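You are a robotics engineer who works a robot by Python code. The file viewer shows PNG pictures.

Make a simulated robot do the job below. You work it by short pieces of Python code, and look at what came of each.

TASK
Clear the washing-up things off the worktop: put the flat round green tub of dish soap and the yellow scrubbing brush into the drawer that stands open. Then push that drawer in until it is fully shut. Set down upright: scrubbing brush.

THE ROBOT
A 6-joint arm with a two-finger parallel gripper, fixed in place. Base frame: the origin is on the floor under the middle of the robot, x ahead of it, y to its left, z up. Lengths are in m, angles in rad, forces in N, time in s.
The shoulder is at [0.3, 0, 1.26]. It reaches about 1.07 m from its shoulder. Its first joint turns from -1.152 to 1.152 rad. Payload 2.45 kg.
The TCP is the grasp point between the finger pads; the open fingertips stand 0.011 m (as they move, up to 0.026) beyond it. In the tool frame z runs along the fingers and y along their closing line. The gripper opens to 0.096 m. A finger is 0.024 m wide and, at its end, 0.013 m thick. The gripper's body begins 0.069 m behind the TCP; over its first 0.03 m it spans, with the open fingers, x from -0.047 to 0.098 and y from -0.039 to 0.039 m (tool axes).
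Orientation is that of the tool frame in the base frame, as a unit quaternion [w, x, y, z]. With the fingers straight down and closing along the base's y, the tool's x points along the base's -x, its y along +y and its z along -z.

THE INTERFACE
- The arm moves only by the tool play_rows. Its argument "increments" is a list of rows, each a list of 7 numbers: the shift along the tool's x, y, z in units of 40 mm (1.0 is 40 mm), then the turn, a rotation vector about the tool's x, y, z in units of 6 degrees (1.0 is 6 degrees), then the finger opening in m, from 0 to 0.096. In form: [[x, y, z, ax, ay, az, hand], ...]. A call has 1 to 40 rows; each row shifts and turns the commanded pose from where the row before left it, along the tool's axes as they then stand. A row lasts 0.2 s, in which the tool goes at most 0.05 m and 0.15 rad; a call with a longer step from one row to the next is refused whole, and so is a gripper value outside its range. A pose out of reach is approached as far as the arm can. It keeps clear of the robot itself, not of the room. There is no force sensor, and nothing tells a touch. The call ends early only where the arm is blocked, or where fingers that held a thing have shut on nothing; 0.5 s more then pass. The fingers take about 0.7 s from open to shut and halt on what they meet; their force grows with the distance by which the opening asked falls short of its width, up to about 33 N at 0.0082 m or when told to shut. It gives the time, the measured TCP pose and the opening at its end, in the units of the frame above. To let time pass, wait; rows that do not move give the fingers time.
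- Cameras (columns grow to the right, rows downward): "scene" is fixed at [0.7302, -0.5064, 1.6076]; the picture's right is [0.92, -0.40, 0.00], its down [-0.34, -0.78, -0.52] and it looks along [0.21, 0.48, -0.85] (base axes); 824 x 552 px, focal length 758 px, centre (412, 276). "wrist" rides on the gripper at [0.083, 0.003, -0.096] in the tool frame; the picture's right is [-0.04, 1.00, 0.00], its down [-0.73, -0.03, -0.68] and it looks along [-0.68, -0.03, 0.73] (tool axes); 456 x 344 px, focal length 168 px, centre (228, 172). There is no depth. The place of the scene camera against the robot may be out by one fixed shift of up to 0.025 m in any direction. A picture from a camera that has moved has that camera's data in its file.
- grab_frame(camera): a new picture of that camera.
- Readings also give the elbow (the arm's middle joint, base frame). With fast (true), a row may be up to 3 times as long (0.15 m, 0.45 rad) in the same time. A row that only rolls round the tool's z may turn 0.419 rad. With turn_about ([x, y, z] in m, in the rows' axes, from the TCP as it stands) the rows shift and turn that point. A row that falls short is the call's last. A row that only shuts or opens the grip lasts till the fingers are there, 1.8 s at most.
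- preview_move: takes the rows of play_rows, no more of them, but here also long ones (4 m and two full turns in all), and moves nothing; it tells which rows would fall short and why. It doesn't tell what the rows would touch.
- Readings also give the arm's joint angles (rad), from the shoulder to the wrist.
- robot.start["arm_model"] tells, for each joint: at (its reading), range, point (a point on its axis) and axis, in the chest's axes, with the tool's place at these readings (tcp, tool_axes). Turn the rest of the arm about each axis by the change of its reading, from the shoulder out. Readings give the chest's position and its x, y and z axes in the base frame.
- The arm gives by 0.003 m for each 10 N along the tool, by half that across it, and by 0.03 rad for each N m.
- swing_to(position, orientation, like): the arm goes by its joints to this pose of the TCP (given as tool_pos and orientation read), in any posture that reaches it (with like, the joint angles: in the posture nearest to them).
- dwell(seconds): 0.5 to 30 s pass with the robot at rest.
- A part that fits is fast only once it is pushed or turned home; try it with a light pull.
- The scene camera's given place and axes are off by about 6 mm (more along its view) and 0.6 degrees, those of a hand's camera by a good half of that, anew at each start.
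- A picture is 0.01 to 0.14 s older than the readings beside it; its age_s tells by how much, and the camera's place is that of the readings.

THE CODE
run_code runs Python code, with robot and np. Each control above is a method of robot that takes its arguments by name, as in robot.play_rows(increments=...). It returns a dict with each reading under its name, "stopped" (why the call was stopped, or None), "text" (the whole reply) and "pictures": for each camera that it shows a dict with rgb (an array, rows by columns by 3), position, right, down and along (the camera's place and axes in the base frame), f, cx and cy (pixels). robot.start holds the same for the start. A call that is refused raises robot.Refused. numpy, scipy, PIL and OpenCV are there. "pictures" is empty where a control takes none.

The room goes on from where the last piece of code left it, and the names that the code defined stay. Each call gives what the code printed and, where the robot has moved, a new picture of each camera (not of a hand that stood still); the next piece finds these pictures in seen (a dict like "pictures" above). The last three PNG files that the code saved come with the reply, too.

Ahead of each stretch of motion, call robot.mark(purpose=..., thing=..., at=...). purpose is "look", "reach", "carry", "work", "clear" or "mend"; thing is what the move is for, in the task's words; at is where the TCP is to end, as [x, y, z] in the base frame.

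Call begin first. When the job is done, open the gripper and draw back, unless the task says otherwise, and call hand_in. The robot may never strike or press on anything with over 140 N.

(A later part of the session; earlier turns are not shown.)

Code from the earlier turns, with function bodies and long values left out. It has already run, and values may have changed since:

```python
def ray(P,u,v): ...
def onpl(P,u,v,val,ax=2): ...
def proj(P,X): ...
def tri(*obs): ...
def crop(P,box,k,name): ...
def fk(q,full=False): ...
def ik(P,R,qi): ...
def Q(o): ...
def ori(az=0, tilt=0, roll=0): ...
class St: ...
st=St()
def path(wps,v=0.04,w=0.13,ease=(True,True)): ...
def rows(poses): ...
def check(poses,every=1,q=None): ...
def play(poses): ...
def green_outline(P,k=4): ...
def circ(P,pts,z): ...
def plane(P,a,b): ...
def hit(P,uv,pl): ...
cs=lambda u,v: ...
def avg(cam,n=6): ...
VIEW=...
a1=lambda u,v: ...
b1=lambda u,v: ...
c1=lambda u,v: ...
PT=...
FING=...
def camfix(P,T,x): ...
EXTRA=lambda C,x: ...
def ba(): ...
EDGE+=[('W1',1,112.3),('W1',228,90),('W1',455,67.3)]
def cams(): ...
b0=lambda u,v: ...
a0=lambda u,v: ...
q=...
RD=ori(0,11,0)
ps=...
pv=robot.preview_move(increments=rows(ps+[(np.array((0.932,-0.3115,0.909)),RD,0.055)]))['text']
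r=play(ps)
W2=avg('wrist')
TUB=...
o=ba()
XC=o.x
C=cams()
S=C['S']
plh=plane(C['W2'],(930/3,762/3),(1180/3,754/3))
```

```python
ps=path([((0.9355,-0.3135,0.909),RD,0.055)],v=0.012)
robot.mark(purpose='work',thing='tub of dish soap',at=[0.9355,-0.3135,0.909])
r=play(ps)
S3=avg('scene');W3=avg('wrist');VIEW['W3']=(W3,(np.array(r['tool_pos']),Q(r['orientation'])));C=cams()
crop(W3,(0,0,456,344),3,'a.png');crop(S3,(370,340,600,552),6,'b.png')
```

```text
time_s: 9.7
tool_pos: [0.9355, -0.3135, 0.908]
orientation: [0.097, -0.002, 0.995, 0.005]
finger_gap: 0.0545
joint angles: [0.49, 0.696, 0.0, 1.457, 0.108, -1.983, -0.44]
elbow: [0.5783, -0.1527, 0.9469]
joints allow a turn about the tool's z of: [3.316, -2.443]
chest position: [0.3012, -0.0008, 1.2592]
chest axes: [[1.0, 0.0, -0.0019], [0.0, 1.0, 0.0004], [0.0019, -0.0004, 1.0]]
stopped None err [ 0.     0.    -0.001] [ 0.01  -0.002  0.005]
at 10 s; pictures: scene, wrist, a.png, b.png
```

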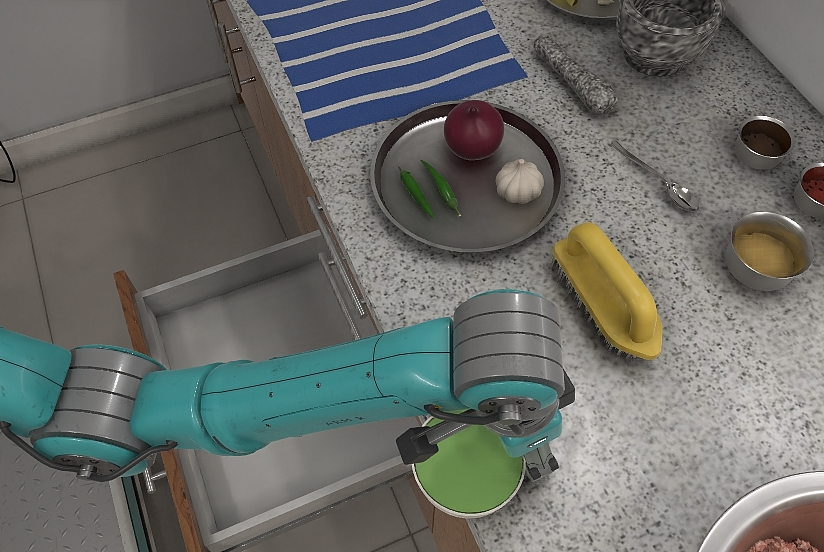

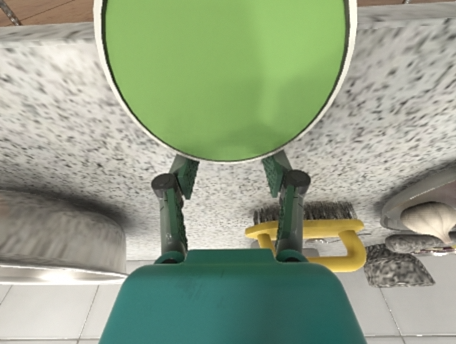

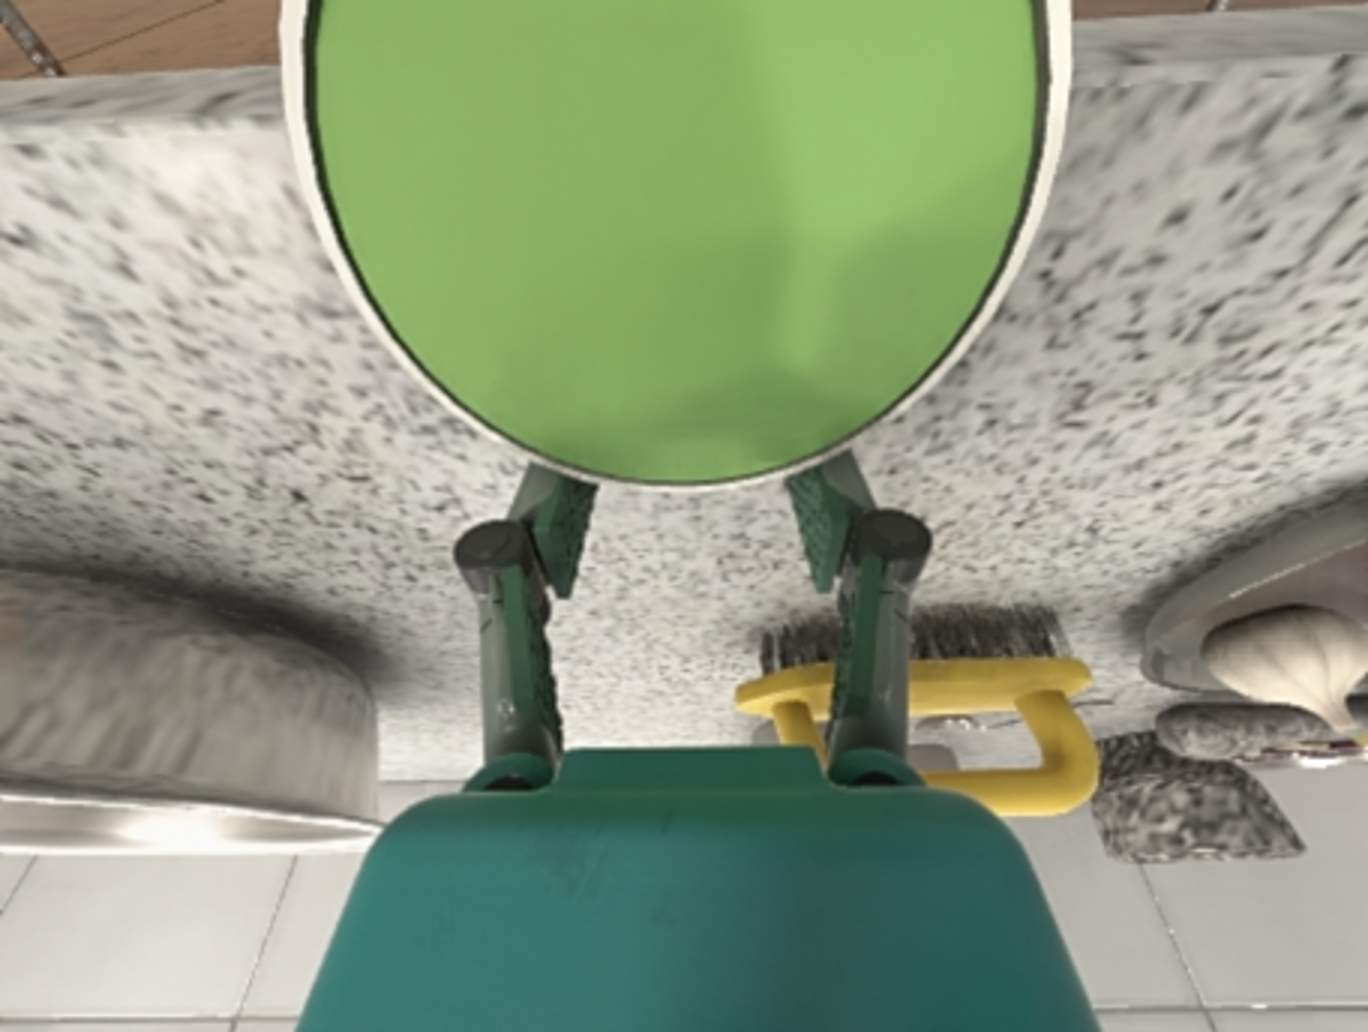

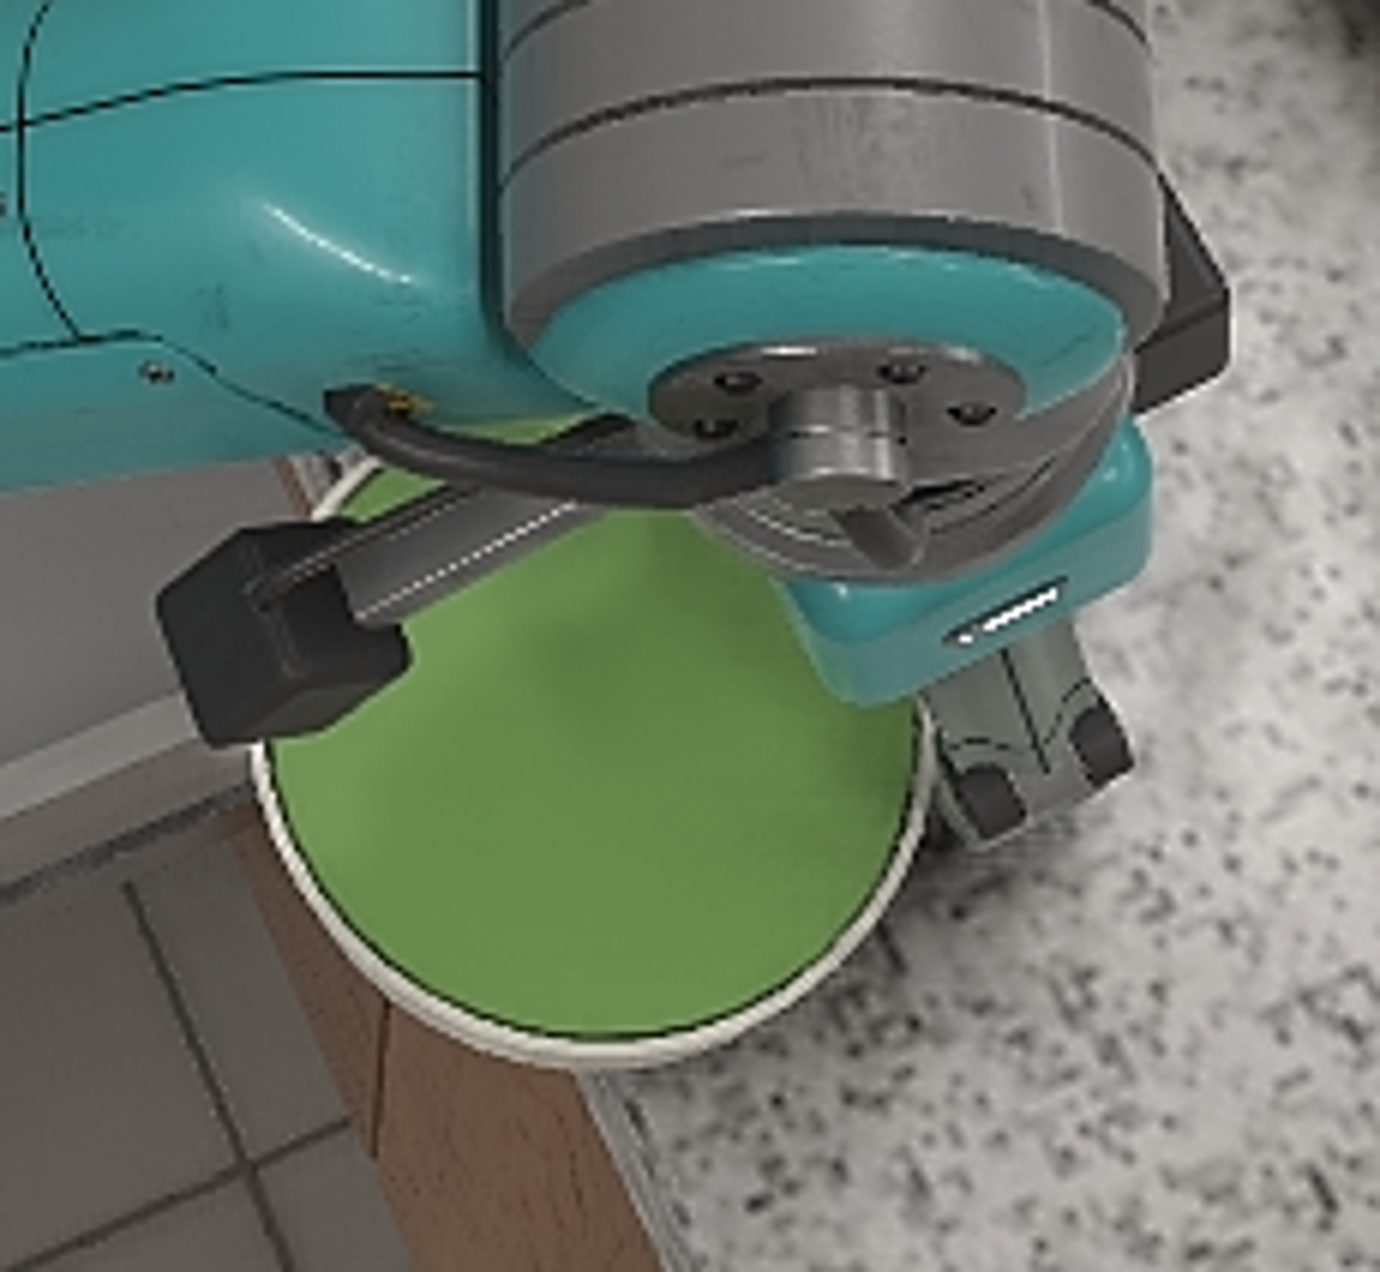

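```python
print('rim',circ(C['W3'],[(u/3,v/3) for u,v in [(280,30),(290,150),(330,275),(420,390),(540,463),(680,491),(830,455),(950,368),(1040,220),(1074,60)]],XC[17]))
print('edge',[onpl(C['W3'],u/3,v/3,XC[14]).round(4) for u,v in [(10,143),(270,128),(1080,85),(1350,65)]],[onpl(C['W3'],u/3,v/3,0.862,0).round(4) for u,v in [(10,80),(270,66),(1080,20),(1350,3)]])
print('scene',circ(C['S'],[(370+u/6,340+v/6) for u,v in [(272,770),(330,910),(450,1005),(590,1040),(750,1000),(860,890),(915,750)]],XC[17]))
RH=ori(0,90,90);ty=-0.314
ps=path([((0.945,ty,0.922),ori(0,13,0),0.055),((0.937,ty,0.958),ori(0,22,5),0.055),((0.86,ty,0.975),ori(0,50,42),0.06),((0.785,ty,0.945),ori(0,78,76),0.07),((0.772,ty,0.905),ori(0,88,88),0.07),((0.785,ty,0.8925),RH,0.07)],v=0.03,w=0.135)
q=check(ps,2);print(robot.preview_move(increments=rows(ps))['text'])
def ztip(g): return float(np.interp(g,[0,0.03,0.055,0.075,0.096],[0.026,0.0248,0.0217,0.0172,0.011]))
def hand_pts(g):
    zt=ztip(g);L=[]
    for sy in(-1,1):
        for x in(-0.012,0.012):
            for z in np.linspace(zt-0.04,zt,5): L+=[(x,sy*g/2,z),(x,sy*(g/2+0.013+max(0,zt-z-0.02)*0.6),z)]
        for x in(-0.047,0,0.05,0.098):
            for z in(-0.069,-0.1): L.append((x,sy*(0.039 if x<0.06 else 0.02),z))
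    return np.array(L)
def tub_clear(P,R,g,c):
    X=P+R.apply(hand_pts(g));dr=np.linalg.norm(X[:,:2]-c,axis=1)-0.054;dz=np.abs(X[:,2]-0.8925)-0.016
    return np.hypot(np.maximum(dr,0),np.maximum(dz,0)).min().round(3)
print([float(tub_clear(*p,np.array([0.876,ty]))) for p in ps])
```

```text
rim (array([ 0.8778, -0.3145,  0.0548]), np.float64(0.0005))
edge [array([ 0.8635, -0.4353,  0.8768]), array([ 0.8634, -0.3869,  0.8768]), array([ 0.8637, -0.2441,  0.8768]), array([ 0.863 , -0.1996,  0.8768])] [array([ 0.862 , -0.4645,  0.8385]), array([ 0.862 , -0.4039,  0.8396]), array([ 0.862 , -0.2281,  0.8408]), array([ 0.862 , -0.172 ,  0.8398])]
scene (array([ 0.8767, -0.3144,  0.0508]), np.float64(0.0005))
0 [ 0.943 -0.314  0.917] q [ 0.48  0.71  1.44  0.11 -1.96 -0.43] marg 0.04 dq 0.02 e 0.000 elb [ 0.58 -0.15  0.95] wr [ 0.9  -0.31  1.13]
2 [ 0.936 -0.314  0.959] q [ 0.52  0.67  1.61  0.2  -1.93 -0.32] marg 0.08 dq 0.10 e 0.000 elb [ 0.57 -0.15  0.94] wr [ 0.85 -0.31  1.16]
4 [ 0.916 -0.314  0.968] q [ 0.56  0.58  1.76  0.3  -1.84 -0.12] marg 0.17 dq 0.10 e 0.000 elb [ 0.53 -0.15  0.91] wr [ 0.8  -0.31  1.16]
6 [ 0.891 -0.314  0.973] q [ 0.61  0.48  1.89  0.39 -1.75  0.08] marg 0.26 dq 0.10 e 0.000 elb [ 0.5  -0.14  0.89] wr [ 0.75 -0.31  1.14]
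8 [ 0.864 -0.314  0.975] q [ 0.67  0.38  2.    0.49 -1.64  0.26] marg 0.37 dq 0.09 e 0.000 elb [ 0.46 -0.13  0.86] wr [ 0.7  -0.31  1.12]
10 [ 0.835 -0.314  0.972] q [ 0.73  0.27  2.07  0.61 -1.49  0.41] marg 0.38 dq 0.08 e 0.000 elb [ 0.42 -0.11  0.84] wr [ 0.65 -0.31  1.09]
12 [ 0.809 -0.314  0.962] q [ 0.8   0.15  2.11  0.75 -1.32  0.5 ] marg 0.32 dq 0.09 e 0.000 elb [ 0.37 -0.08  0.83] wr [ 0.6  -0.31  1.05]
14 [ 0.787 -0.314  0.947] q [ 0.86  0.05  2.1   0.94 -1.15  0.53] marg 0.26 dq 0.10 e 0.000 elb [ 0.34 -0.05  0.82] wr [ 0.57 -0.31  1.  ]
16 [ 0.773 -0.314  0.915] q [ 0.89 -0.04  2.01  1.19 -0.99  0.47] marg 0.22 dq 0.14 e 0.000 elb [ 0.31 -0.02  0.81] wr [ 0.55 -0.31  0.93]
18 [ 0.785 -0.314  0.892] q [ 0.87 -0.04  1.92  1.32 -0.91  0.39] marg 0.25 dq 0.03 e 0.000 elb [ 0.31 -0.02  0.81] wr [ 0.56 -0.31  0.89]
every row is in reach
[0.009, 0.014, 0.026, 0.028, 0.029, 0.029, 0.029, 0.027, 0.025, 0.022, 0.017, 0.011, 0.014, 0.019, 0.025, 0.03, 0.034, 0.031, 0.027]
at 10 s; pictures: scene, wrist
```

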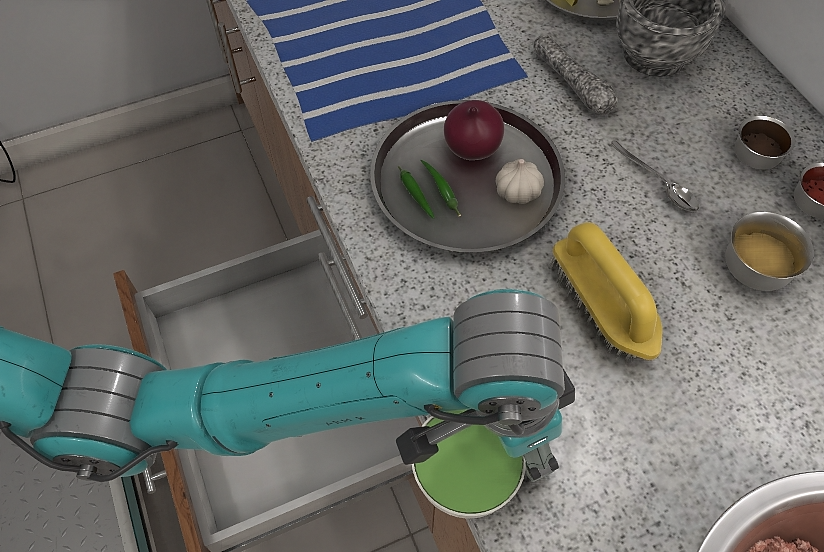

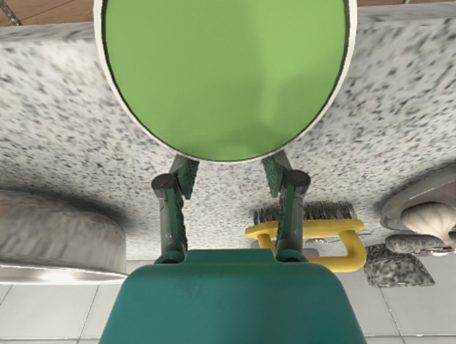

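```python
ty=-0.3145
ps=path([((0.945,ty,0.922),ori(0,13,0),0.055),((0.937,ty,0.958),ori(0,22,5),0.055),((0.855,ty,0.979),ori(0,50,42),0.06),((0.782,ty,0.952),ori(0,76,74),0.066),((0.772,ty,0.908),ori(0,88,88),0.066),((0.795,ty,0.8925),RH,0.066)],v=0.03,w=0.135)
print([float(tub_clear(*p,np.array([0.877,ty]))) for p in ps])
pv=robot.preview_move(increments=rows(ps))['text'];assert 'every row' in pv,pv
robot.mark(purpose='reach',thing='tub of dish soap',at=[0.795,ty,0.8925])
r=play(ps)
S4=avg('scene');W4=avg('wrist');VIEW['W4']=(W4,(np.array(r['tool_pos']),Q(r['orientation'])));C=cams()
crop(W4,(0,0,456,344),3,'a.png');crop(S4,(300,370,560,552),6,'b.png')
```

```text
[0.009, 0.014, 0.026, 0.029, 0.031, 0.032, 0.032, 0.031, 0.029, 0.025, 0.02, 0.02, 0.026, 0.03, 0.032, 0.034, 0.034, 0.023, 0.02]
time_s: 14.1
tool_pos: [0.7945, -0.3162, 0.8905]
orientation: [0.498, 0.502, 0.497, 0.502]
finger_gap: 0.0649
joint angles: [0.86, -0.03, 0.0, 1.904, 1.325, -0.899, 0.396]
elbow: [0.3185, -0.0222, 0.8167]
joints allow a turn about the tool's z of: [2.618, -3.316]
chest position: [0.3008, -0.0006, 1.2593]
chest axes: [[1.0, 0.0, -0.0016], [0.0, 1.0, 0.0002], [0.0016, -0.0002, 1.0]]
stopped None err [-0.0005 -0.0017 -0.002 ] [ 0.009 -0.001 -0.001]
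at 14 s; pictures: scene, wrist, a.png, b.png
```

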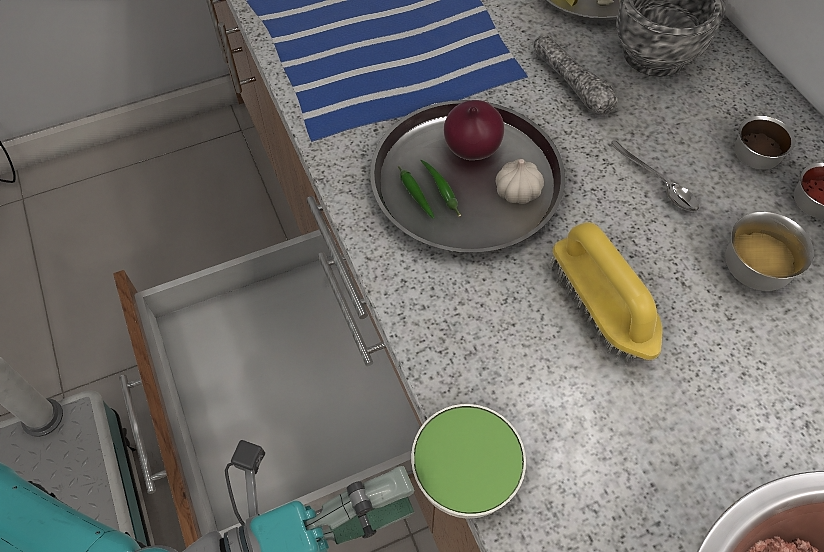

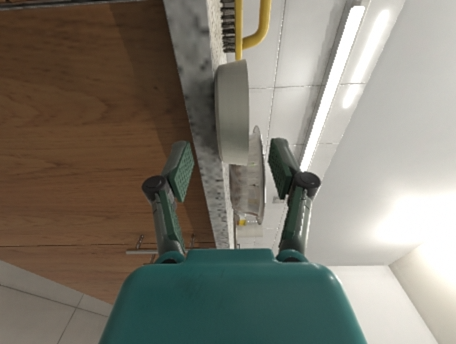

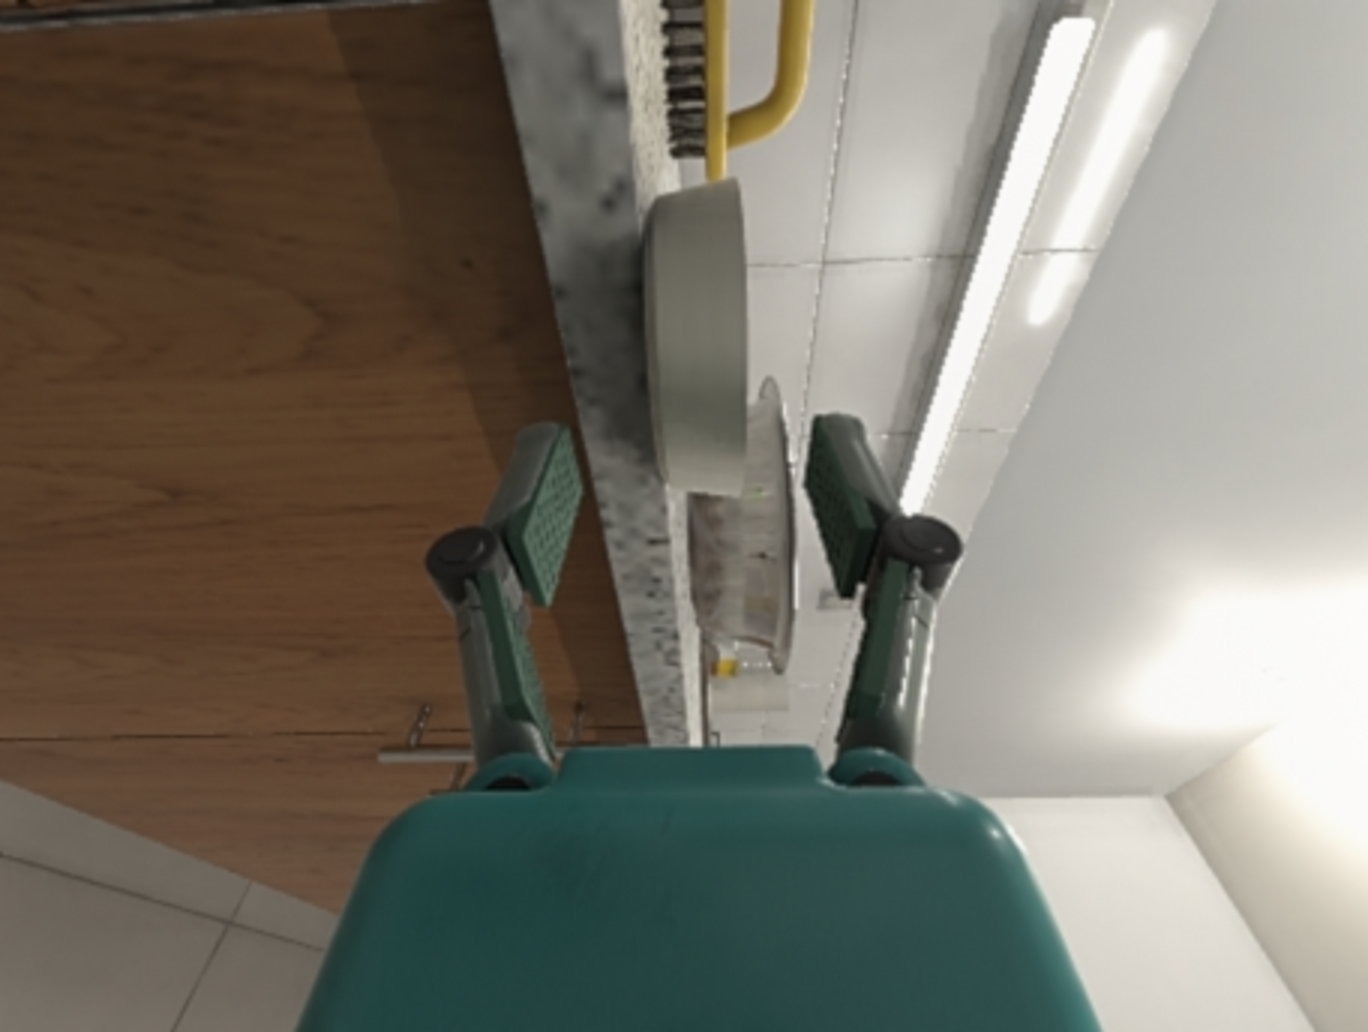

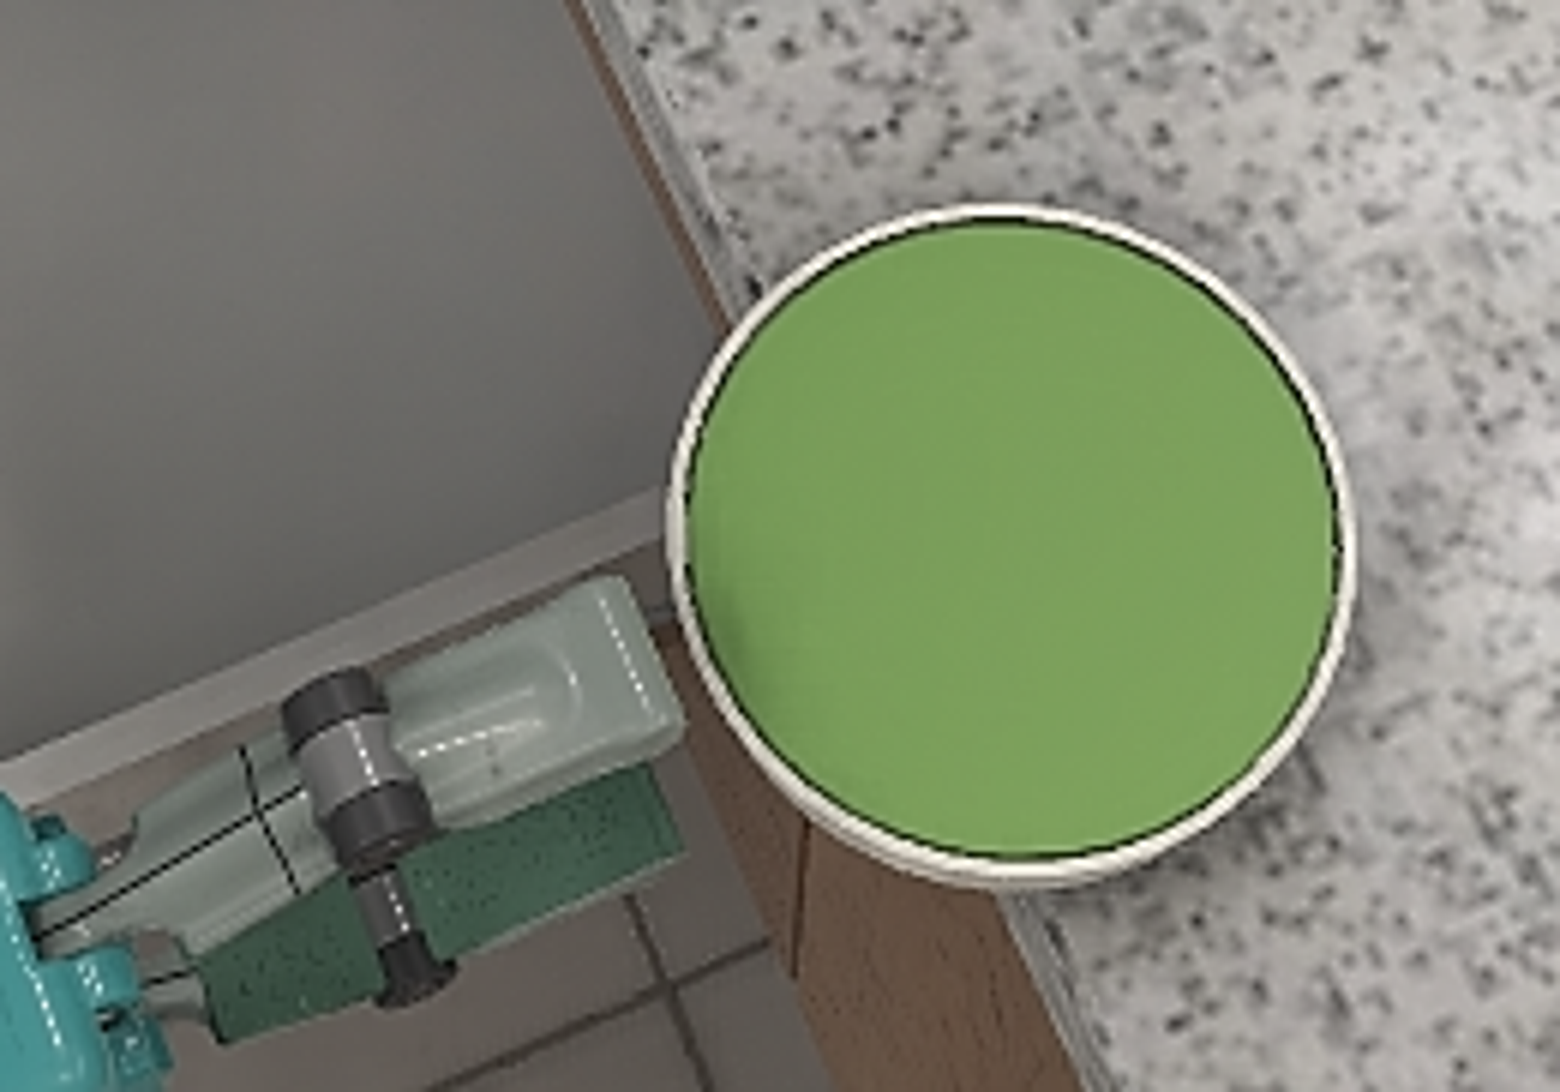

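```python
EDGE+=[('W3',u/3,v/3) for u,v in [(10,143),(1350,65)]]
E4=[(620/3,10/3),(636/3,190/3),(672/3,520/3),(688/3,735/3)]
def EXTRA(C,x):
    return [[(onpl(C['W4'],u,v,x[13],0)[2]-x[14])/0.001] for u,v in E4[:3]]
FING+=[('S','W4',(-0.012,-0.0325),0.0198,(300+683/6,370+850/6))]
o=ba();XC=o.x;C=cams();S=C['S']
tc,_=circ(S,green_outline(S4)[::10],XC[17]);print(tc)
def cyl(P,u,v,c,rad):
    o,d=ray(P,u,v);a=d[:2]@d[:2];b=d[:2]@(o[:2]-c);cc=(o[:2]-c)@(o[:2]-c)-rad**2
    return (o+d*(-b-np.sqrt(b*b-a*cc))/a).round(4)
print(cyl(C['W4'],748/3,340/3,tc[:2],0.054),cyl(C['W4'],655/3,340/3,tc[:2],0.047))
print('lower tip',onpl(S,300+683/6,370+850/6,0.858),'upper',onpl(S,300+685/6,370+725/6,0.924))
print('brush',[onpl(C['W4'],u/3,v/3,1.092,0).round(4) for u,v in [(812,30),(779,30),(727,60),(707,60)]])
```

```text
cam [ 0.0102  0.0042  0.002  -0.0003  0.0043  0.0021 -0.0024 -0.0004 -0.001   0.0042 -0.0061 -0.0005]
zt xe h tub [ 0.0212  0.8619  0.8778  0.9463 -0.313   0.9085  0.0507] [0.0012 0.0008 0.0006 0.0008 0.0006 0.0006 0.0003] rms 0.51 max 1.8
[ 0.8771 -0.3148  0.0509]
[ 0.8302 -0.288   0.9068] [ 0.8373 -0.2898  0.881 ]
lower tip [ 0.81476915 -0.32805541  0.858     ] upper [ 0.81591053 -0.32648118  0.924     ]
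brush [array([ 1.092 , -0.2241,  0.9639]), array([ 1.092 , -0.2232,  0.9454]), array([ 1.092 , -0.2342,  0.9162]), array([ 1.092 , -0.2336,  0.9046])]
at 14 s; pictures: none, as the robot has not moved
```

```python
PG=np.array((0.834,-0.3135,0.8945))
ps=path([(PG,RH,0.056)],v=0.016)+[(PG,RH,0.04),(PG,RH,0.018),(PG,RH,0.018)]
robot.mark(purpose='reach',thing='tub of dish soap',at=PG.tolist())
r=play(ps)
S5=avg('scene');W5=avg('wrist');VIEW['W5']=(W5,(np.array(r['tool_pos']),Q(r['orientation'])));C=cams()
crop(W5,(120,60,340,280),5,'a.png');crop(S5,(300,370,560,552),6,'b.png')
```

```text
time_s: 16.4
tool_pos: [0.8342, -0.3126, 0.8941]
orientation: [0.498, 0.502, 0.498, 0.502]
finger_gap: 0.0278
joint angles: [0.789, 0.026, 0.0, 1.85, 1.286, -0.834, 0.421]
elbow: [0.336, -0.037, 0.8136]
joints allow a turn about the tool's z of: [2.618, -3.316]
chest position: [0.3007, -0.0005, 1.2594]
chest axes: [[1.0, 0.0, -0.0015], [0.0, 1.0, 0.0002], [0.0015, -0.0002, 1.0]]
stopped None err [ 0.0002  0.0009 -0.0004] [ 0.008 -0.     0.   ]
at 16 s; pictures: scene, wrist, a.png, b.png
```

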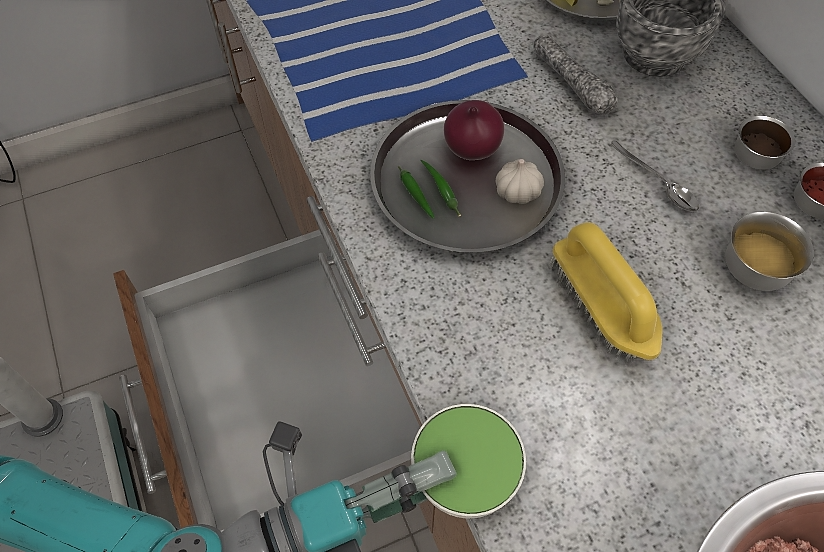

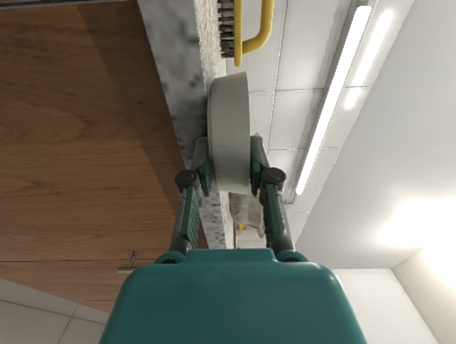

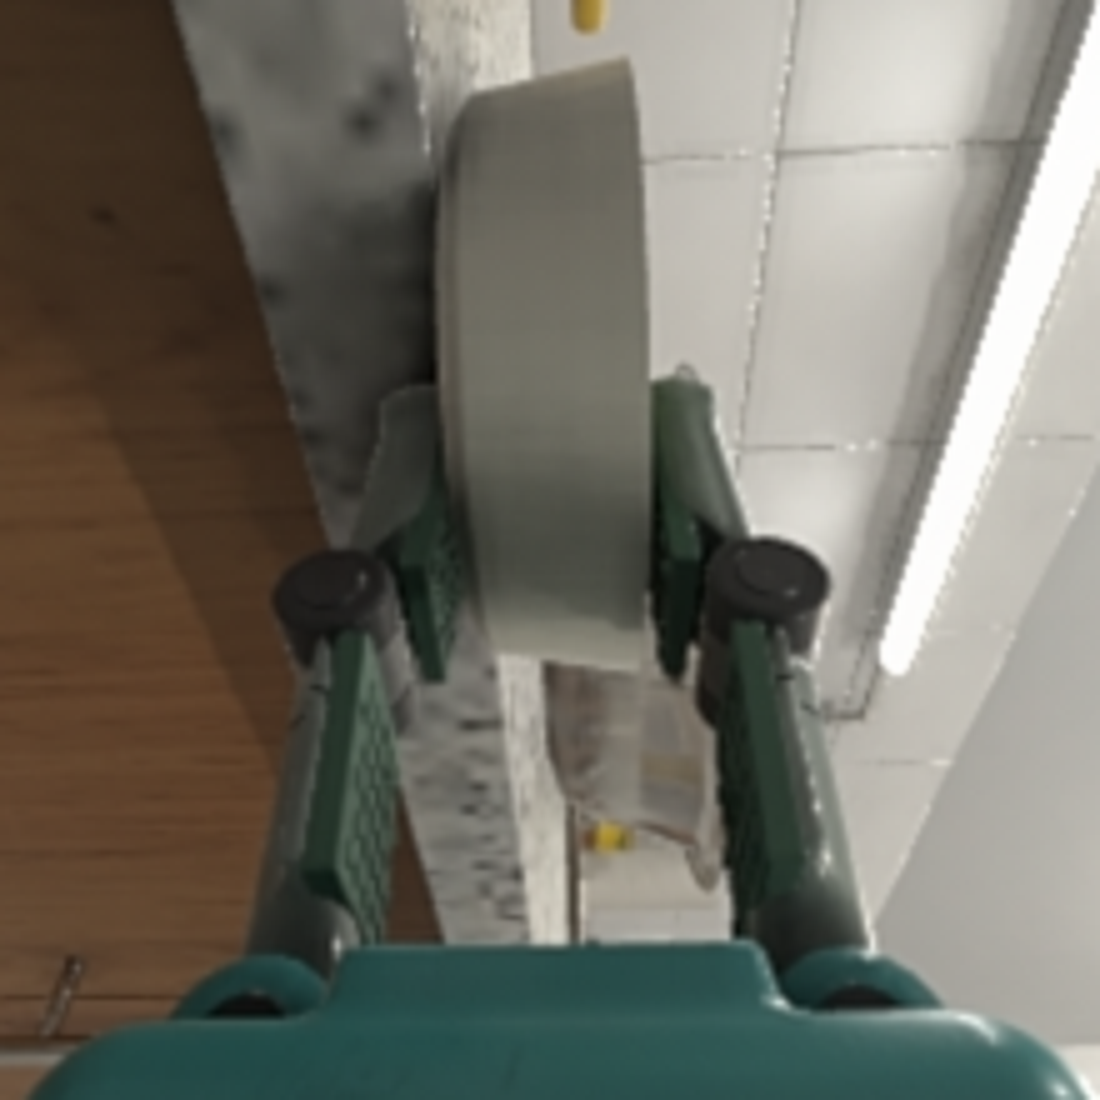

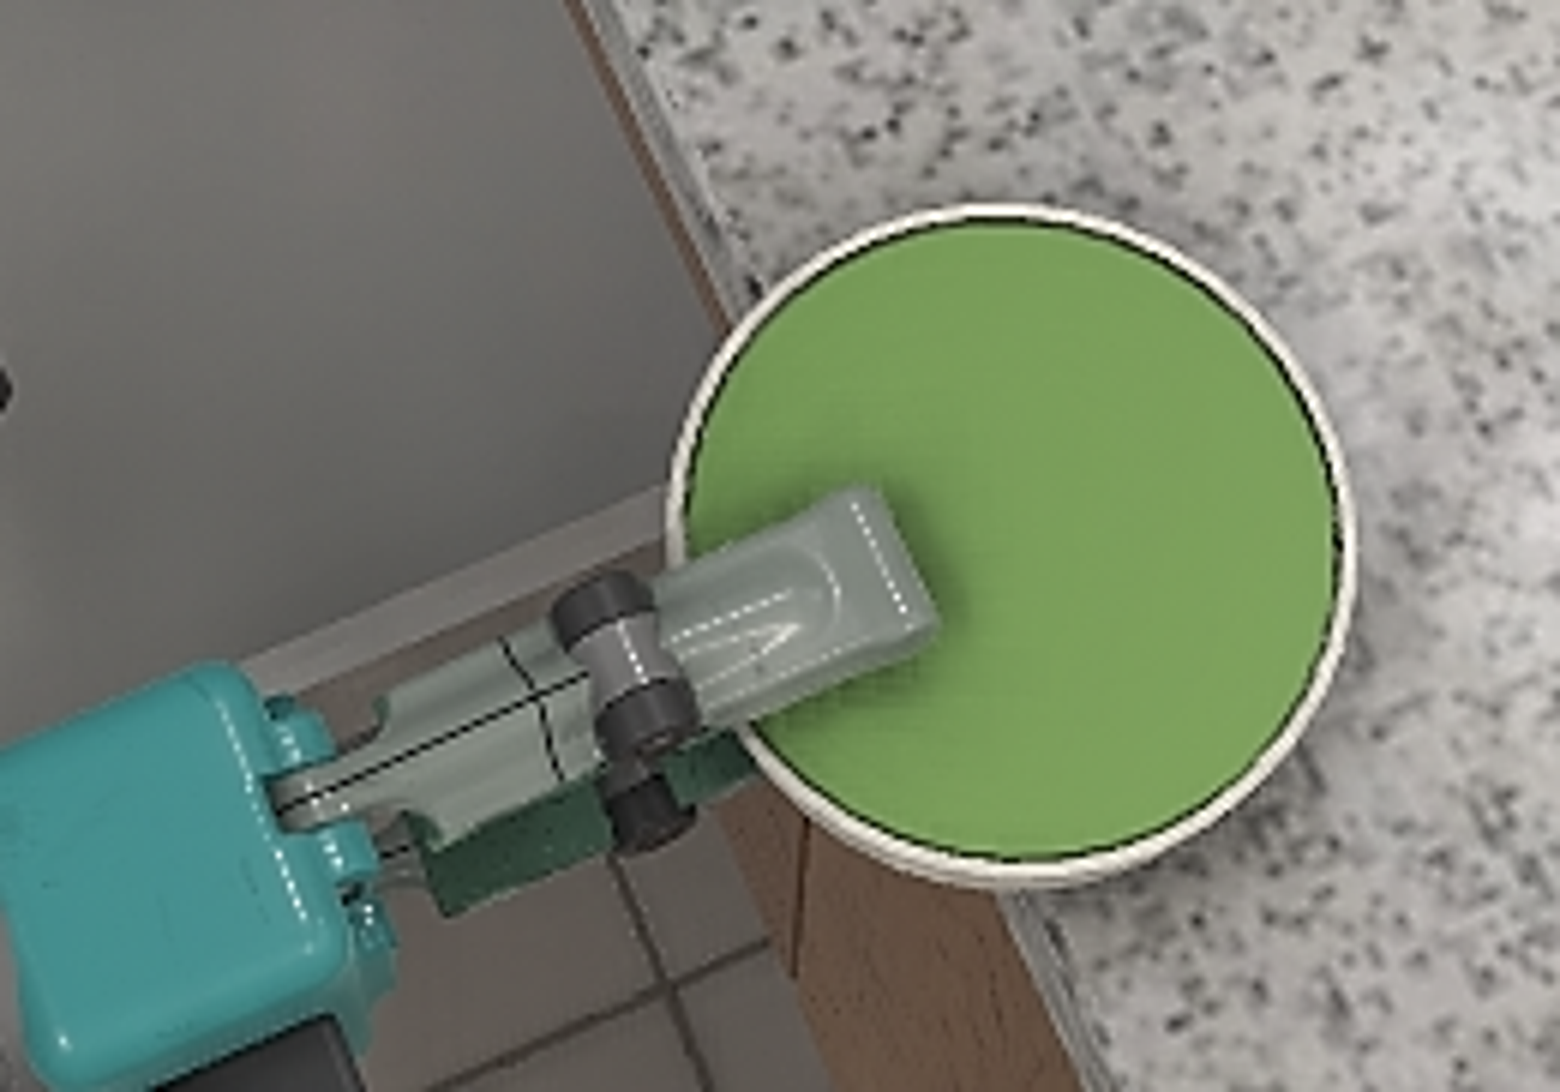

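```python
pl=plane(C['W0'],(415/7,0),(895/7,950/7))
print('far wall top',hit(S,cs(185,292),pl),hit(S,cs(915,40),pl))
zw=hit(S,cs(915,40),pl)[2]
inn=[onpl(S,*cs(u,v),zw).round(4) for u,v in [(212,310),(925,57),(482,1257),(1345,897)]];print('inner top',inn)
print('floor',[onpl(S,*cs(u,v),inn[i][1],1).round(4) for i,(u,v) in enumerate([(265,388),(915,160)])],onpl(C['W0'],0,800/7,inn[3][1],1),onpl(C['W0'],160/7,960/7,inn[3][1],1))
print('panel',[onpl(S,*cs(u,v),0.58).round(4) for u,v in [(93,215),(135,200),(388,1325),(448,1325)]])
print('upper handles',[onpl(S,280+u/6,170+v/6,z).round(4) for u,v,z in [(178,172,0.787),(497,872,0.787),(245,508,0.647),(532,1155,0.647)]])
RP=ori(60,63,90);G=0.018
ps=path([((0.828,-0.312,0.908),RH,G),((0.775,-0.275,0.915),ori(3,89,90),G),((0.725,-0.16,0.86),ori(20,83,90),G),((0.725,0.0,0.72),ori(44,71,90),G),((0.752,0.088,0.595),ori(58,64,90),G),((0.763,0.103,0.545),RP,G)],v=0.032,w=0.11)
q=check(ps,2);print(robot.preview_move(increments=rows(ps+[(np.array((0.765,0.105,0.518)),RP,G)]))['text'])
print([(P+R.apply([0,0,0.043])+[0.054,0,0]).round(3).tolist() for P,R,g in ps])
```

```text
far wall top [0.57041724 0.25130611 0.53652631] [0.88732207 0.25090299 0.53515047]
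inner top [array([0.5784, 0.2394, 0.5352]), array([0.8882, 0.2408, 0.5352]), array([ 0.578 , -0.1697,  0.5352]), array([ 0.9021, -0.1715,  0.5352])]
floor [array([0.5802, 0.2394, 0.4668]), array([0.8752, 0.2408, 0.4612])] [ 0.86471856 -0.1715      0.46563342] [ 0.94794268 -0.1715      0.46487269]
panel [array([0.5516, 0.2708, 0.58  ]), array([0.5685, 0.2711, 0.58  ]), array([ 0.5508, -0.1923,  0.58  ]), array([ 0.5688, -0.2001,  0.58  ])]
upper handles [array([0.8591, 0.1281, 0.787 ]), array([ 0.8593, -0.0681,  0.787 ]), array([0.8595, 0.1284, 0.647 ]), array([ 0.8596, -0.0668,  0.647 ])]
0 [ 0.83  -0.312  0.906] q [ 0.79  0.03  1.88  1.26 -0.84  0.45] marg 0.33 dq 0.03 e 0.000 elb [ 0.34 -0.04  0.82] wr [ 0.61 -0.31  0.91]
2 [ 0.783 -0.283  0.915] q [ 0.84 -0.07  2.01  1.26 -0.94  0.48] marg 0.28 dq 0.07 e 0.000 elb [ 0.3  -0.01  0.81] wr [ 0.56 -0.29  0.92]
4 [ 0.747 -0.232  0.902] q [ 0.86 -0.17  2.09  1.31 -1.07  0.44] marg 0.26 dq 0.07 e 0.000 elb [0.28 0.03 0.81] wr [ 0.53 -0.27  0.91]
6 [ 0.727 -0.18   0.873] q [ 0.84 -0.23  2.1   1.34 -1.19  0.37] marg 0.27 dq 0.06 e 0.000 elb [0.26 0.05 0.82] wr [ 0.52 -0.24  0.89]
8 [ 0.725 -0.127  0.838] q [ 0.76 -0.27  2.08  1.31 -1.25  0.31] marg 0.35 dq 0.04 e 0.000 elb [0.24 0.05 0.82] wr [ 0.53 -0.22  0.87]
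10 [ 0.725 -0.078  0.798] q [ 0.67 -0.29  2.03  1.27 -1.28  0.25] marg 0.45 dq 0.05 e 0.000 elb [0.23 0.05 0.82] wr [ 0.54 -0.19  0.85]
12 [ 0.725 -0.032  0.754] q [ 0.56 -0.29  1.95  1.24 -1.29  0.19] marg 0.55 dq 0.05 e 0.000 elb [0.22 0.05 0.82] wr [ 0.56 -0.17  0.82]
14 [0.726 0.011 0.707] q [ 0.46 -0.28  1.85  1.21 -1.28  0.12] marg 0.66 dq 0.05 e 0.000 elb [0.23 0.04 0.82] wr [ 0.58 -0.14  0.78]
16 [0.735 0.051 0.658] q [ 0.34 -0.23  1.72  1.17 -1.25  0.05] marg 0.76 dq 0.07 e 0.000 elb [0.24 0.02 0.82] wr [ 0.61 -0.11  0.75]
18 [0.75  0.083 0.606] q [ 0.24 -0.15  1.54  1.16 -1.2  -0.03] marg 0.81 dq 0.09 e 0.000 elb [0.27 0.01 0.81] wr [ 0.64 -0.08  0.7 ]
20 [0.761 0.101 0.556] q [ 0.19 -0.08  1.35  1.18 -1.14 -0.14] marg 0.87 dq 0.08 e 0.000 elb [ 0.3  -0.    0.81] wr [ 0.66 -0.07  0.66]
21 [0.763 0.103 0.545] q [ 0.18 -0.07  1.3   1.19 -1.13 -0.16] marg 0.88 dq 0.04 e 0.000 elb [ 0.31 -0.    0.81] wr [ 0.66 -0.07  0.65]
every row is in reach
[[0.927, -0.312, 0.906], [0.905, -0.301, 0.912], [0.88, -0.281, 0.914], [0.86, -0.255, 0.911], [0.844, -0.226, 0.9], [0.831, -0.197, 0.885], [0.822, -0.168, 0.868], [0.819, -0.138, 0.85], [0.818, -0.109, 0.831], [0.816, -0.082, 0.81], [0.814, -0.055, 0.788], [0.813, -0.03, 0.765], [0.811, -0.006, 0.742], [0.809, 0.018, 0.717], [0.808, 0.04, 0.692], [0.81, 0.062, 0.667], [0.814, 0.082, 0.642], [0.819, 0.101, 0.615], [0.824, 0.116, 0.587], [0.83, 0.128, 0.557], [0.834, 0.134, 0.536], [0.836, 0.136, 0.525]]
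at 16 s; pictures: scene, wrist
```

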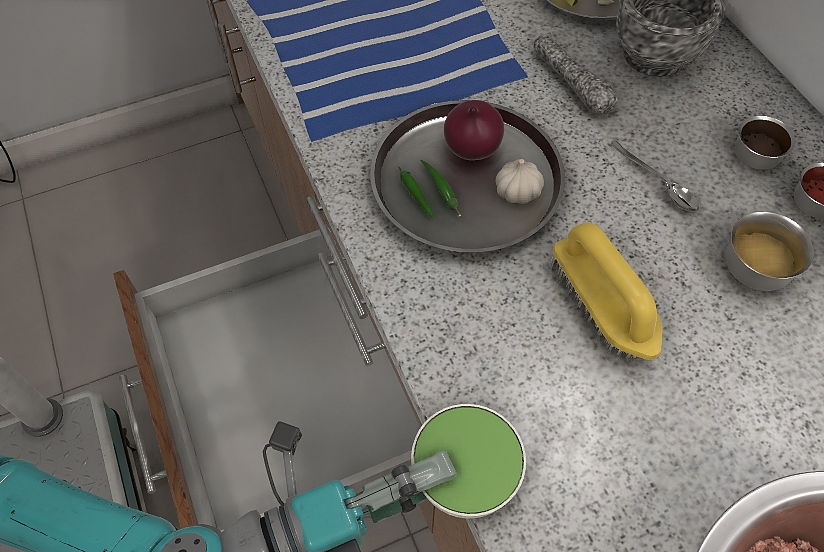

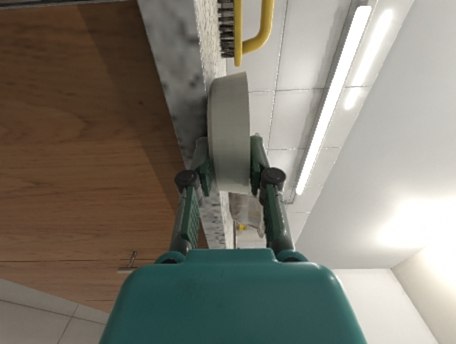

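```python
robot.mark(purpose='carry',thing='tub of dish soap',at=[0.765,0.105,0.518])
r=play(path([((0.828,-0.312,0.909),RH,G)],v=0.014,ease=(True,False)))
crop(r['pictures']['wrist'] if r['pictures'] else avg('wrist'),(120,60,340,280),5,'a.png')
```

```text
time_s: 17.3
tool_pos: [0.8302, -0.3127, 0.9087]
orientation: [0.497, 0.502, 0.499, 0.501]
finger_gap: 0.0278
joint angles: [0.796, 0.024, 0.0, 1.888, 1.251, -0.855, 0.469]
elbow: [0.3383, -0.0388, 0.8177]
joints allow a turn about the tool's z of: [2.443, -3.491]
chest position: [0.301, -0.0007, 1.2593]
chest axes: [[1.0, 0.0, -0.0017], [0.0, 1.0, 0.0003], [0.0017, -0.0003, 1.0]]
stopped None err [ 0.0022 -0.0007 -0.0003] [0.007 0.003 0.001]
at 17 s; pictures: scene, wrist, a.png
```

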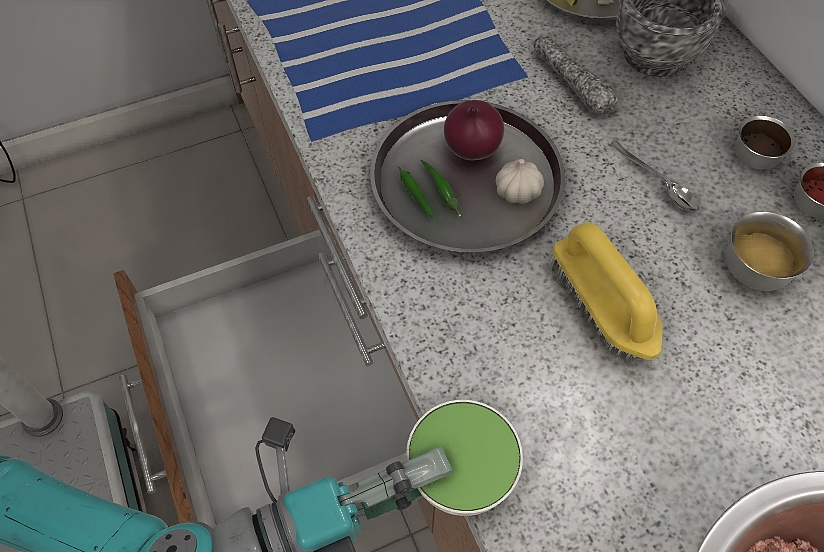

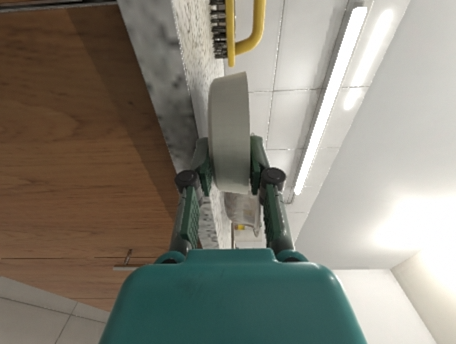

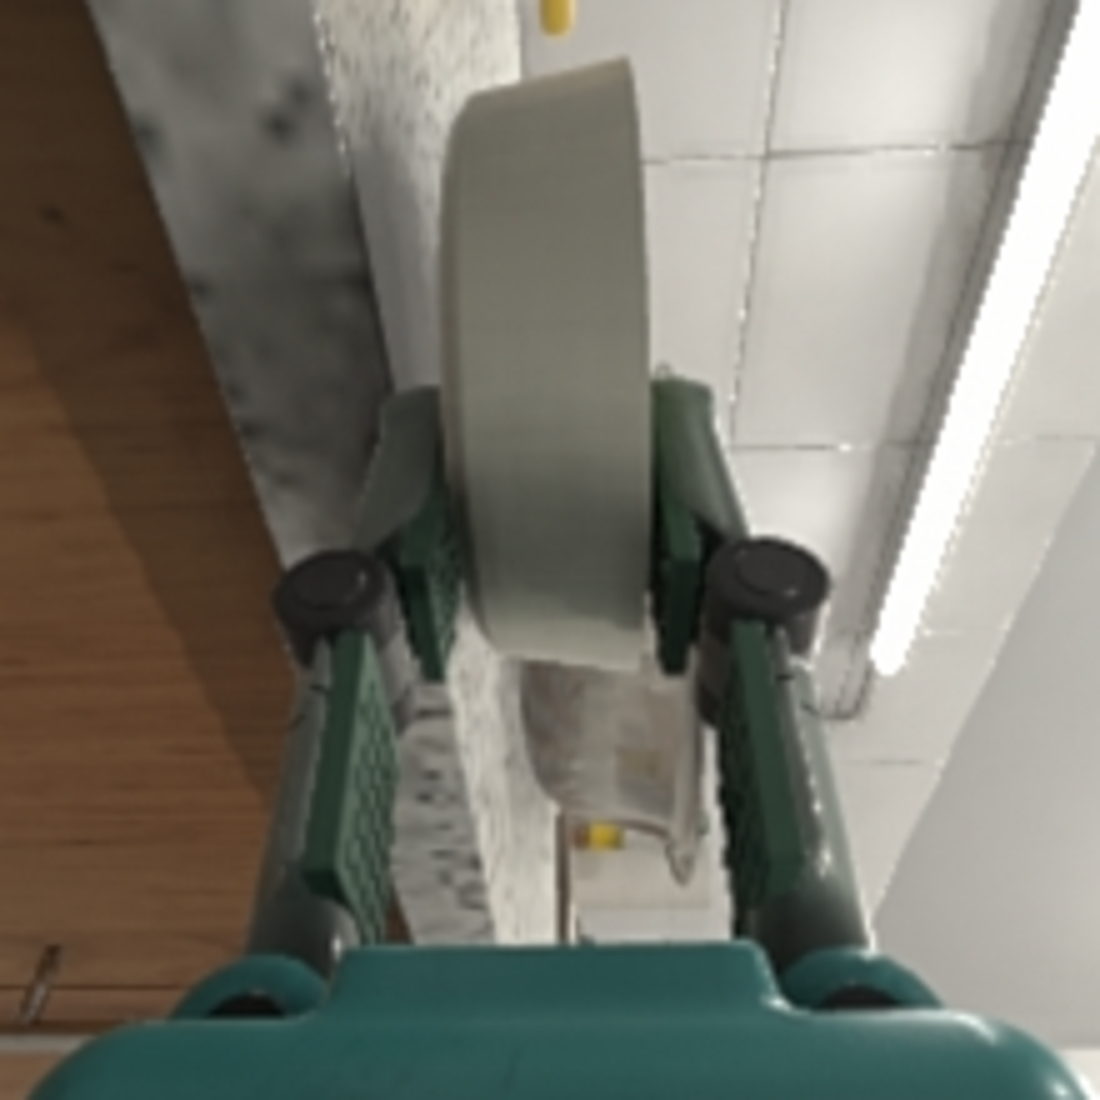

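```python
ps=path([((0.775,-0.275,0.915),ori(3,89,90),G),((0.725,-0.16,0.86),ori(20,83,90),G),((0.725,0.0,0.72),ori(44,71,90),G),((0.752,0.088,0.595),ori(58,64,90),G),((0.763,0.103,0.545),RP,G)],v=0.03,w=0.11)
pv=robot.preview_move(increments=rows(ps))['text'];assert 'every row' in pv,pv
r=play(ps)
S6=avg('scene');W6=avg('wrist');VIEW['W6']=(W6,(np.array(r['tool_pos']),Q(r['orientation'])));C=cams()
crop(W6,(0,0,456,344),3,'a.png');crop(S6,(90,220,460,552),4,'b.png')
```

```text
time_s: 23.0
tool_pos: [0.7634, 0.1053, 0.5459]
orientation: [0.135, 0.222, 0.822, 0.506]
finger_gap: 0.0278
joint angles: [0.18, -0.075, 0.0, 1.318, 1.197, -1.126, -0.157]
elbow: [0.3104, -0.0041, 0.8137]
joints allow a turn about the tool's z of: [3.142, -2.793]
chest position: [0.3009, -0.0002, 1.2593]
chest axes: [[1.0, 0.0, -0.0017], [0.0, 1.0, -0.0001], [0.0017, 0.0001, 1.0]]
stopped None err [0.0004 0.0023 0.0009] [ 0.004  0.001 -0.002]
at 23 s; pictures: scene, wrist, a.png, b.png
```

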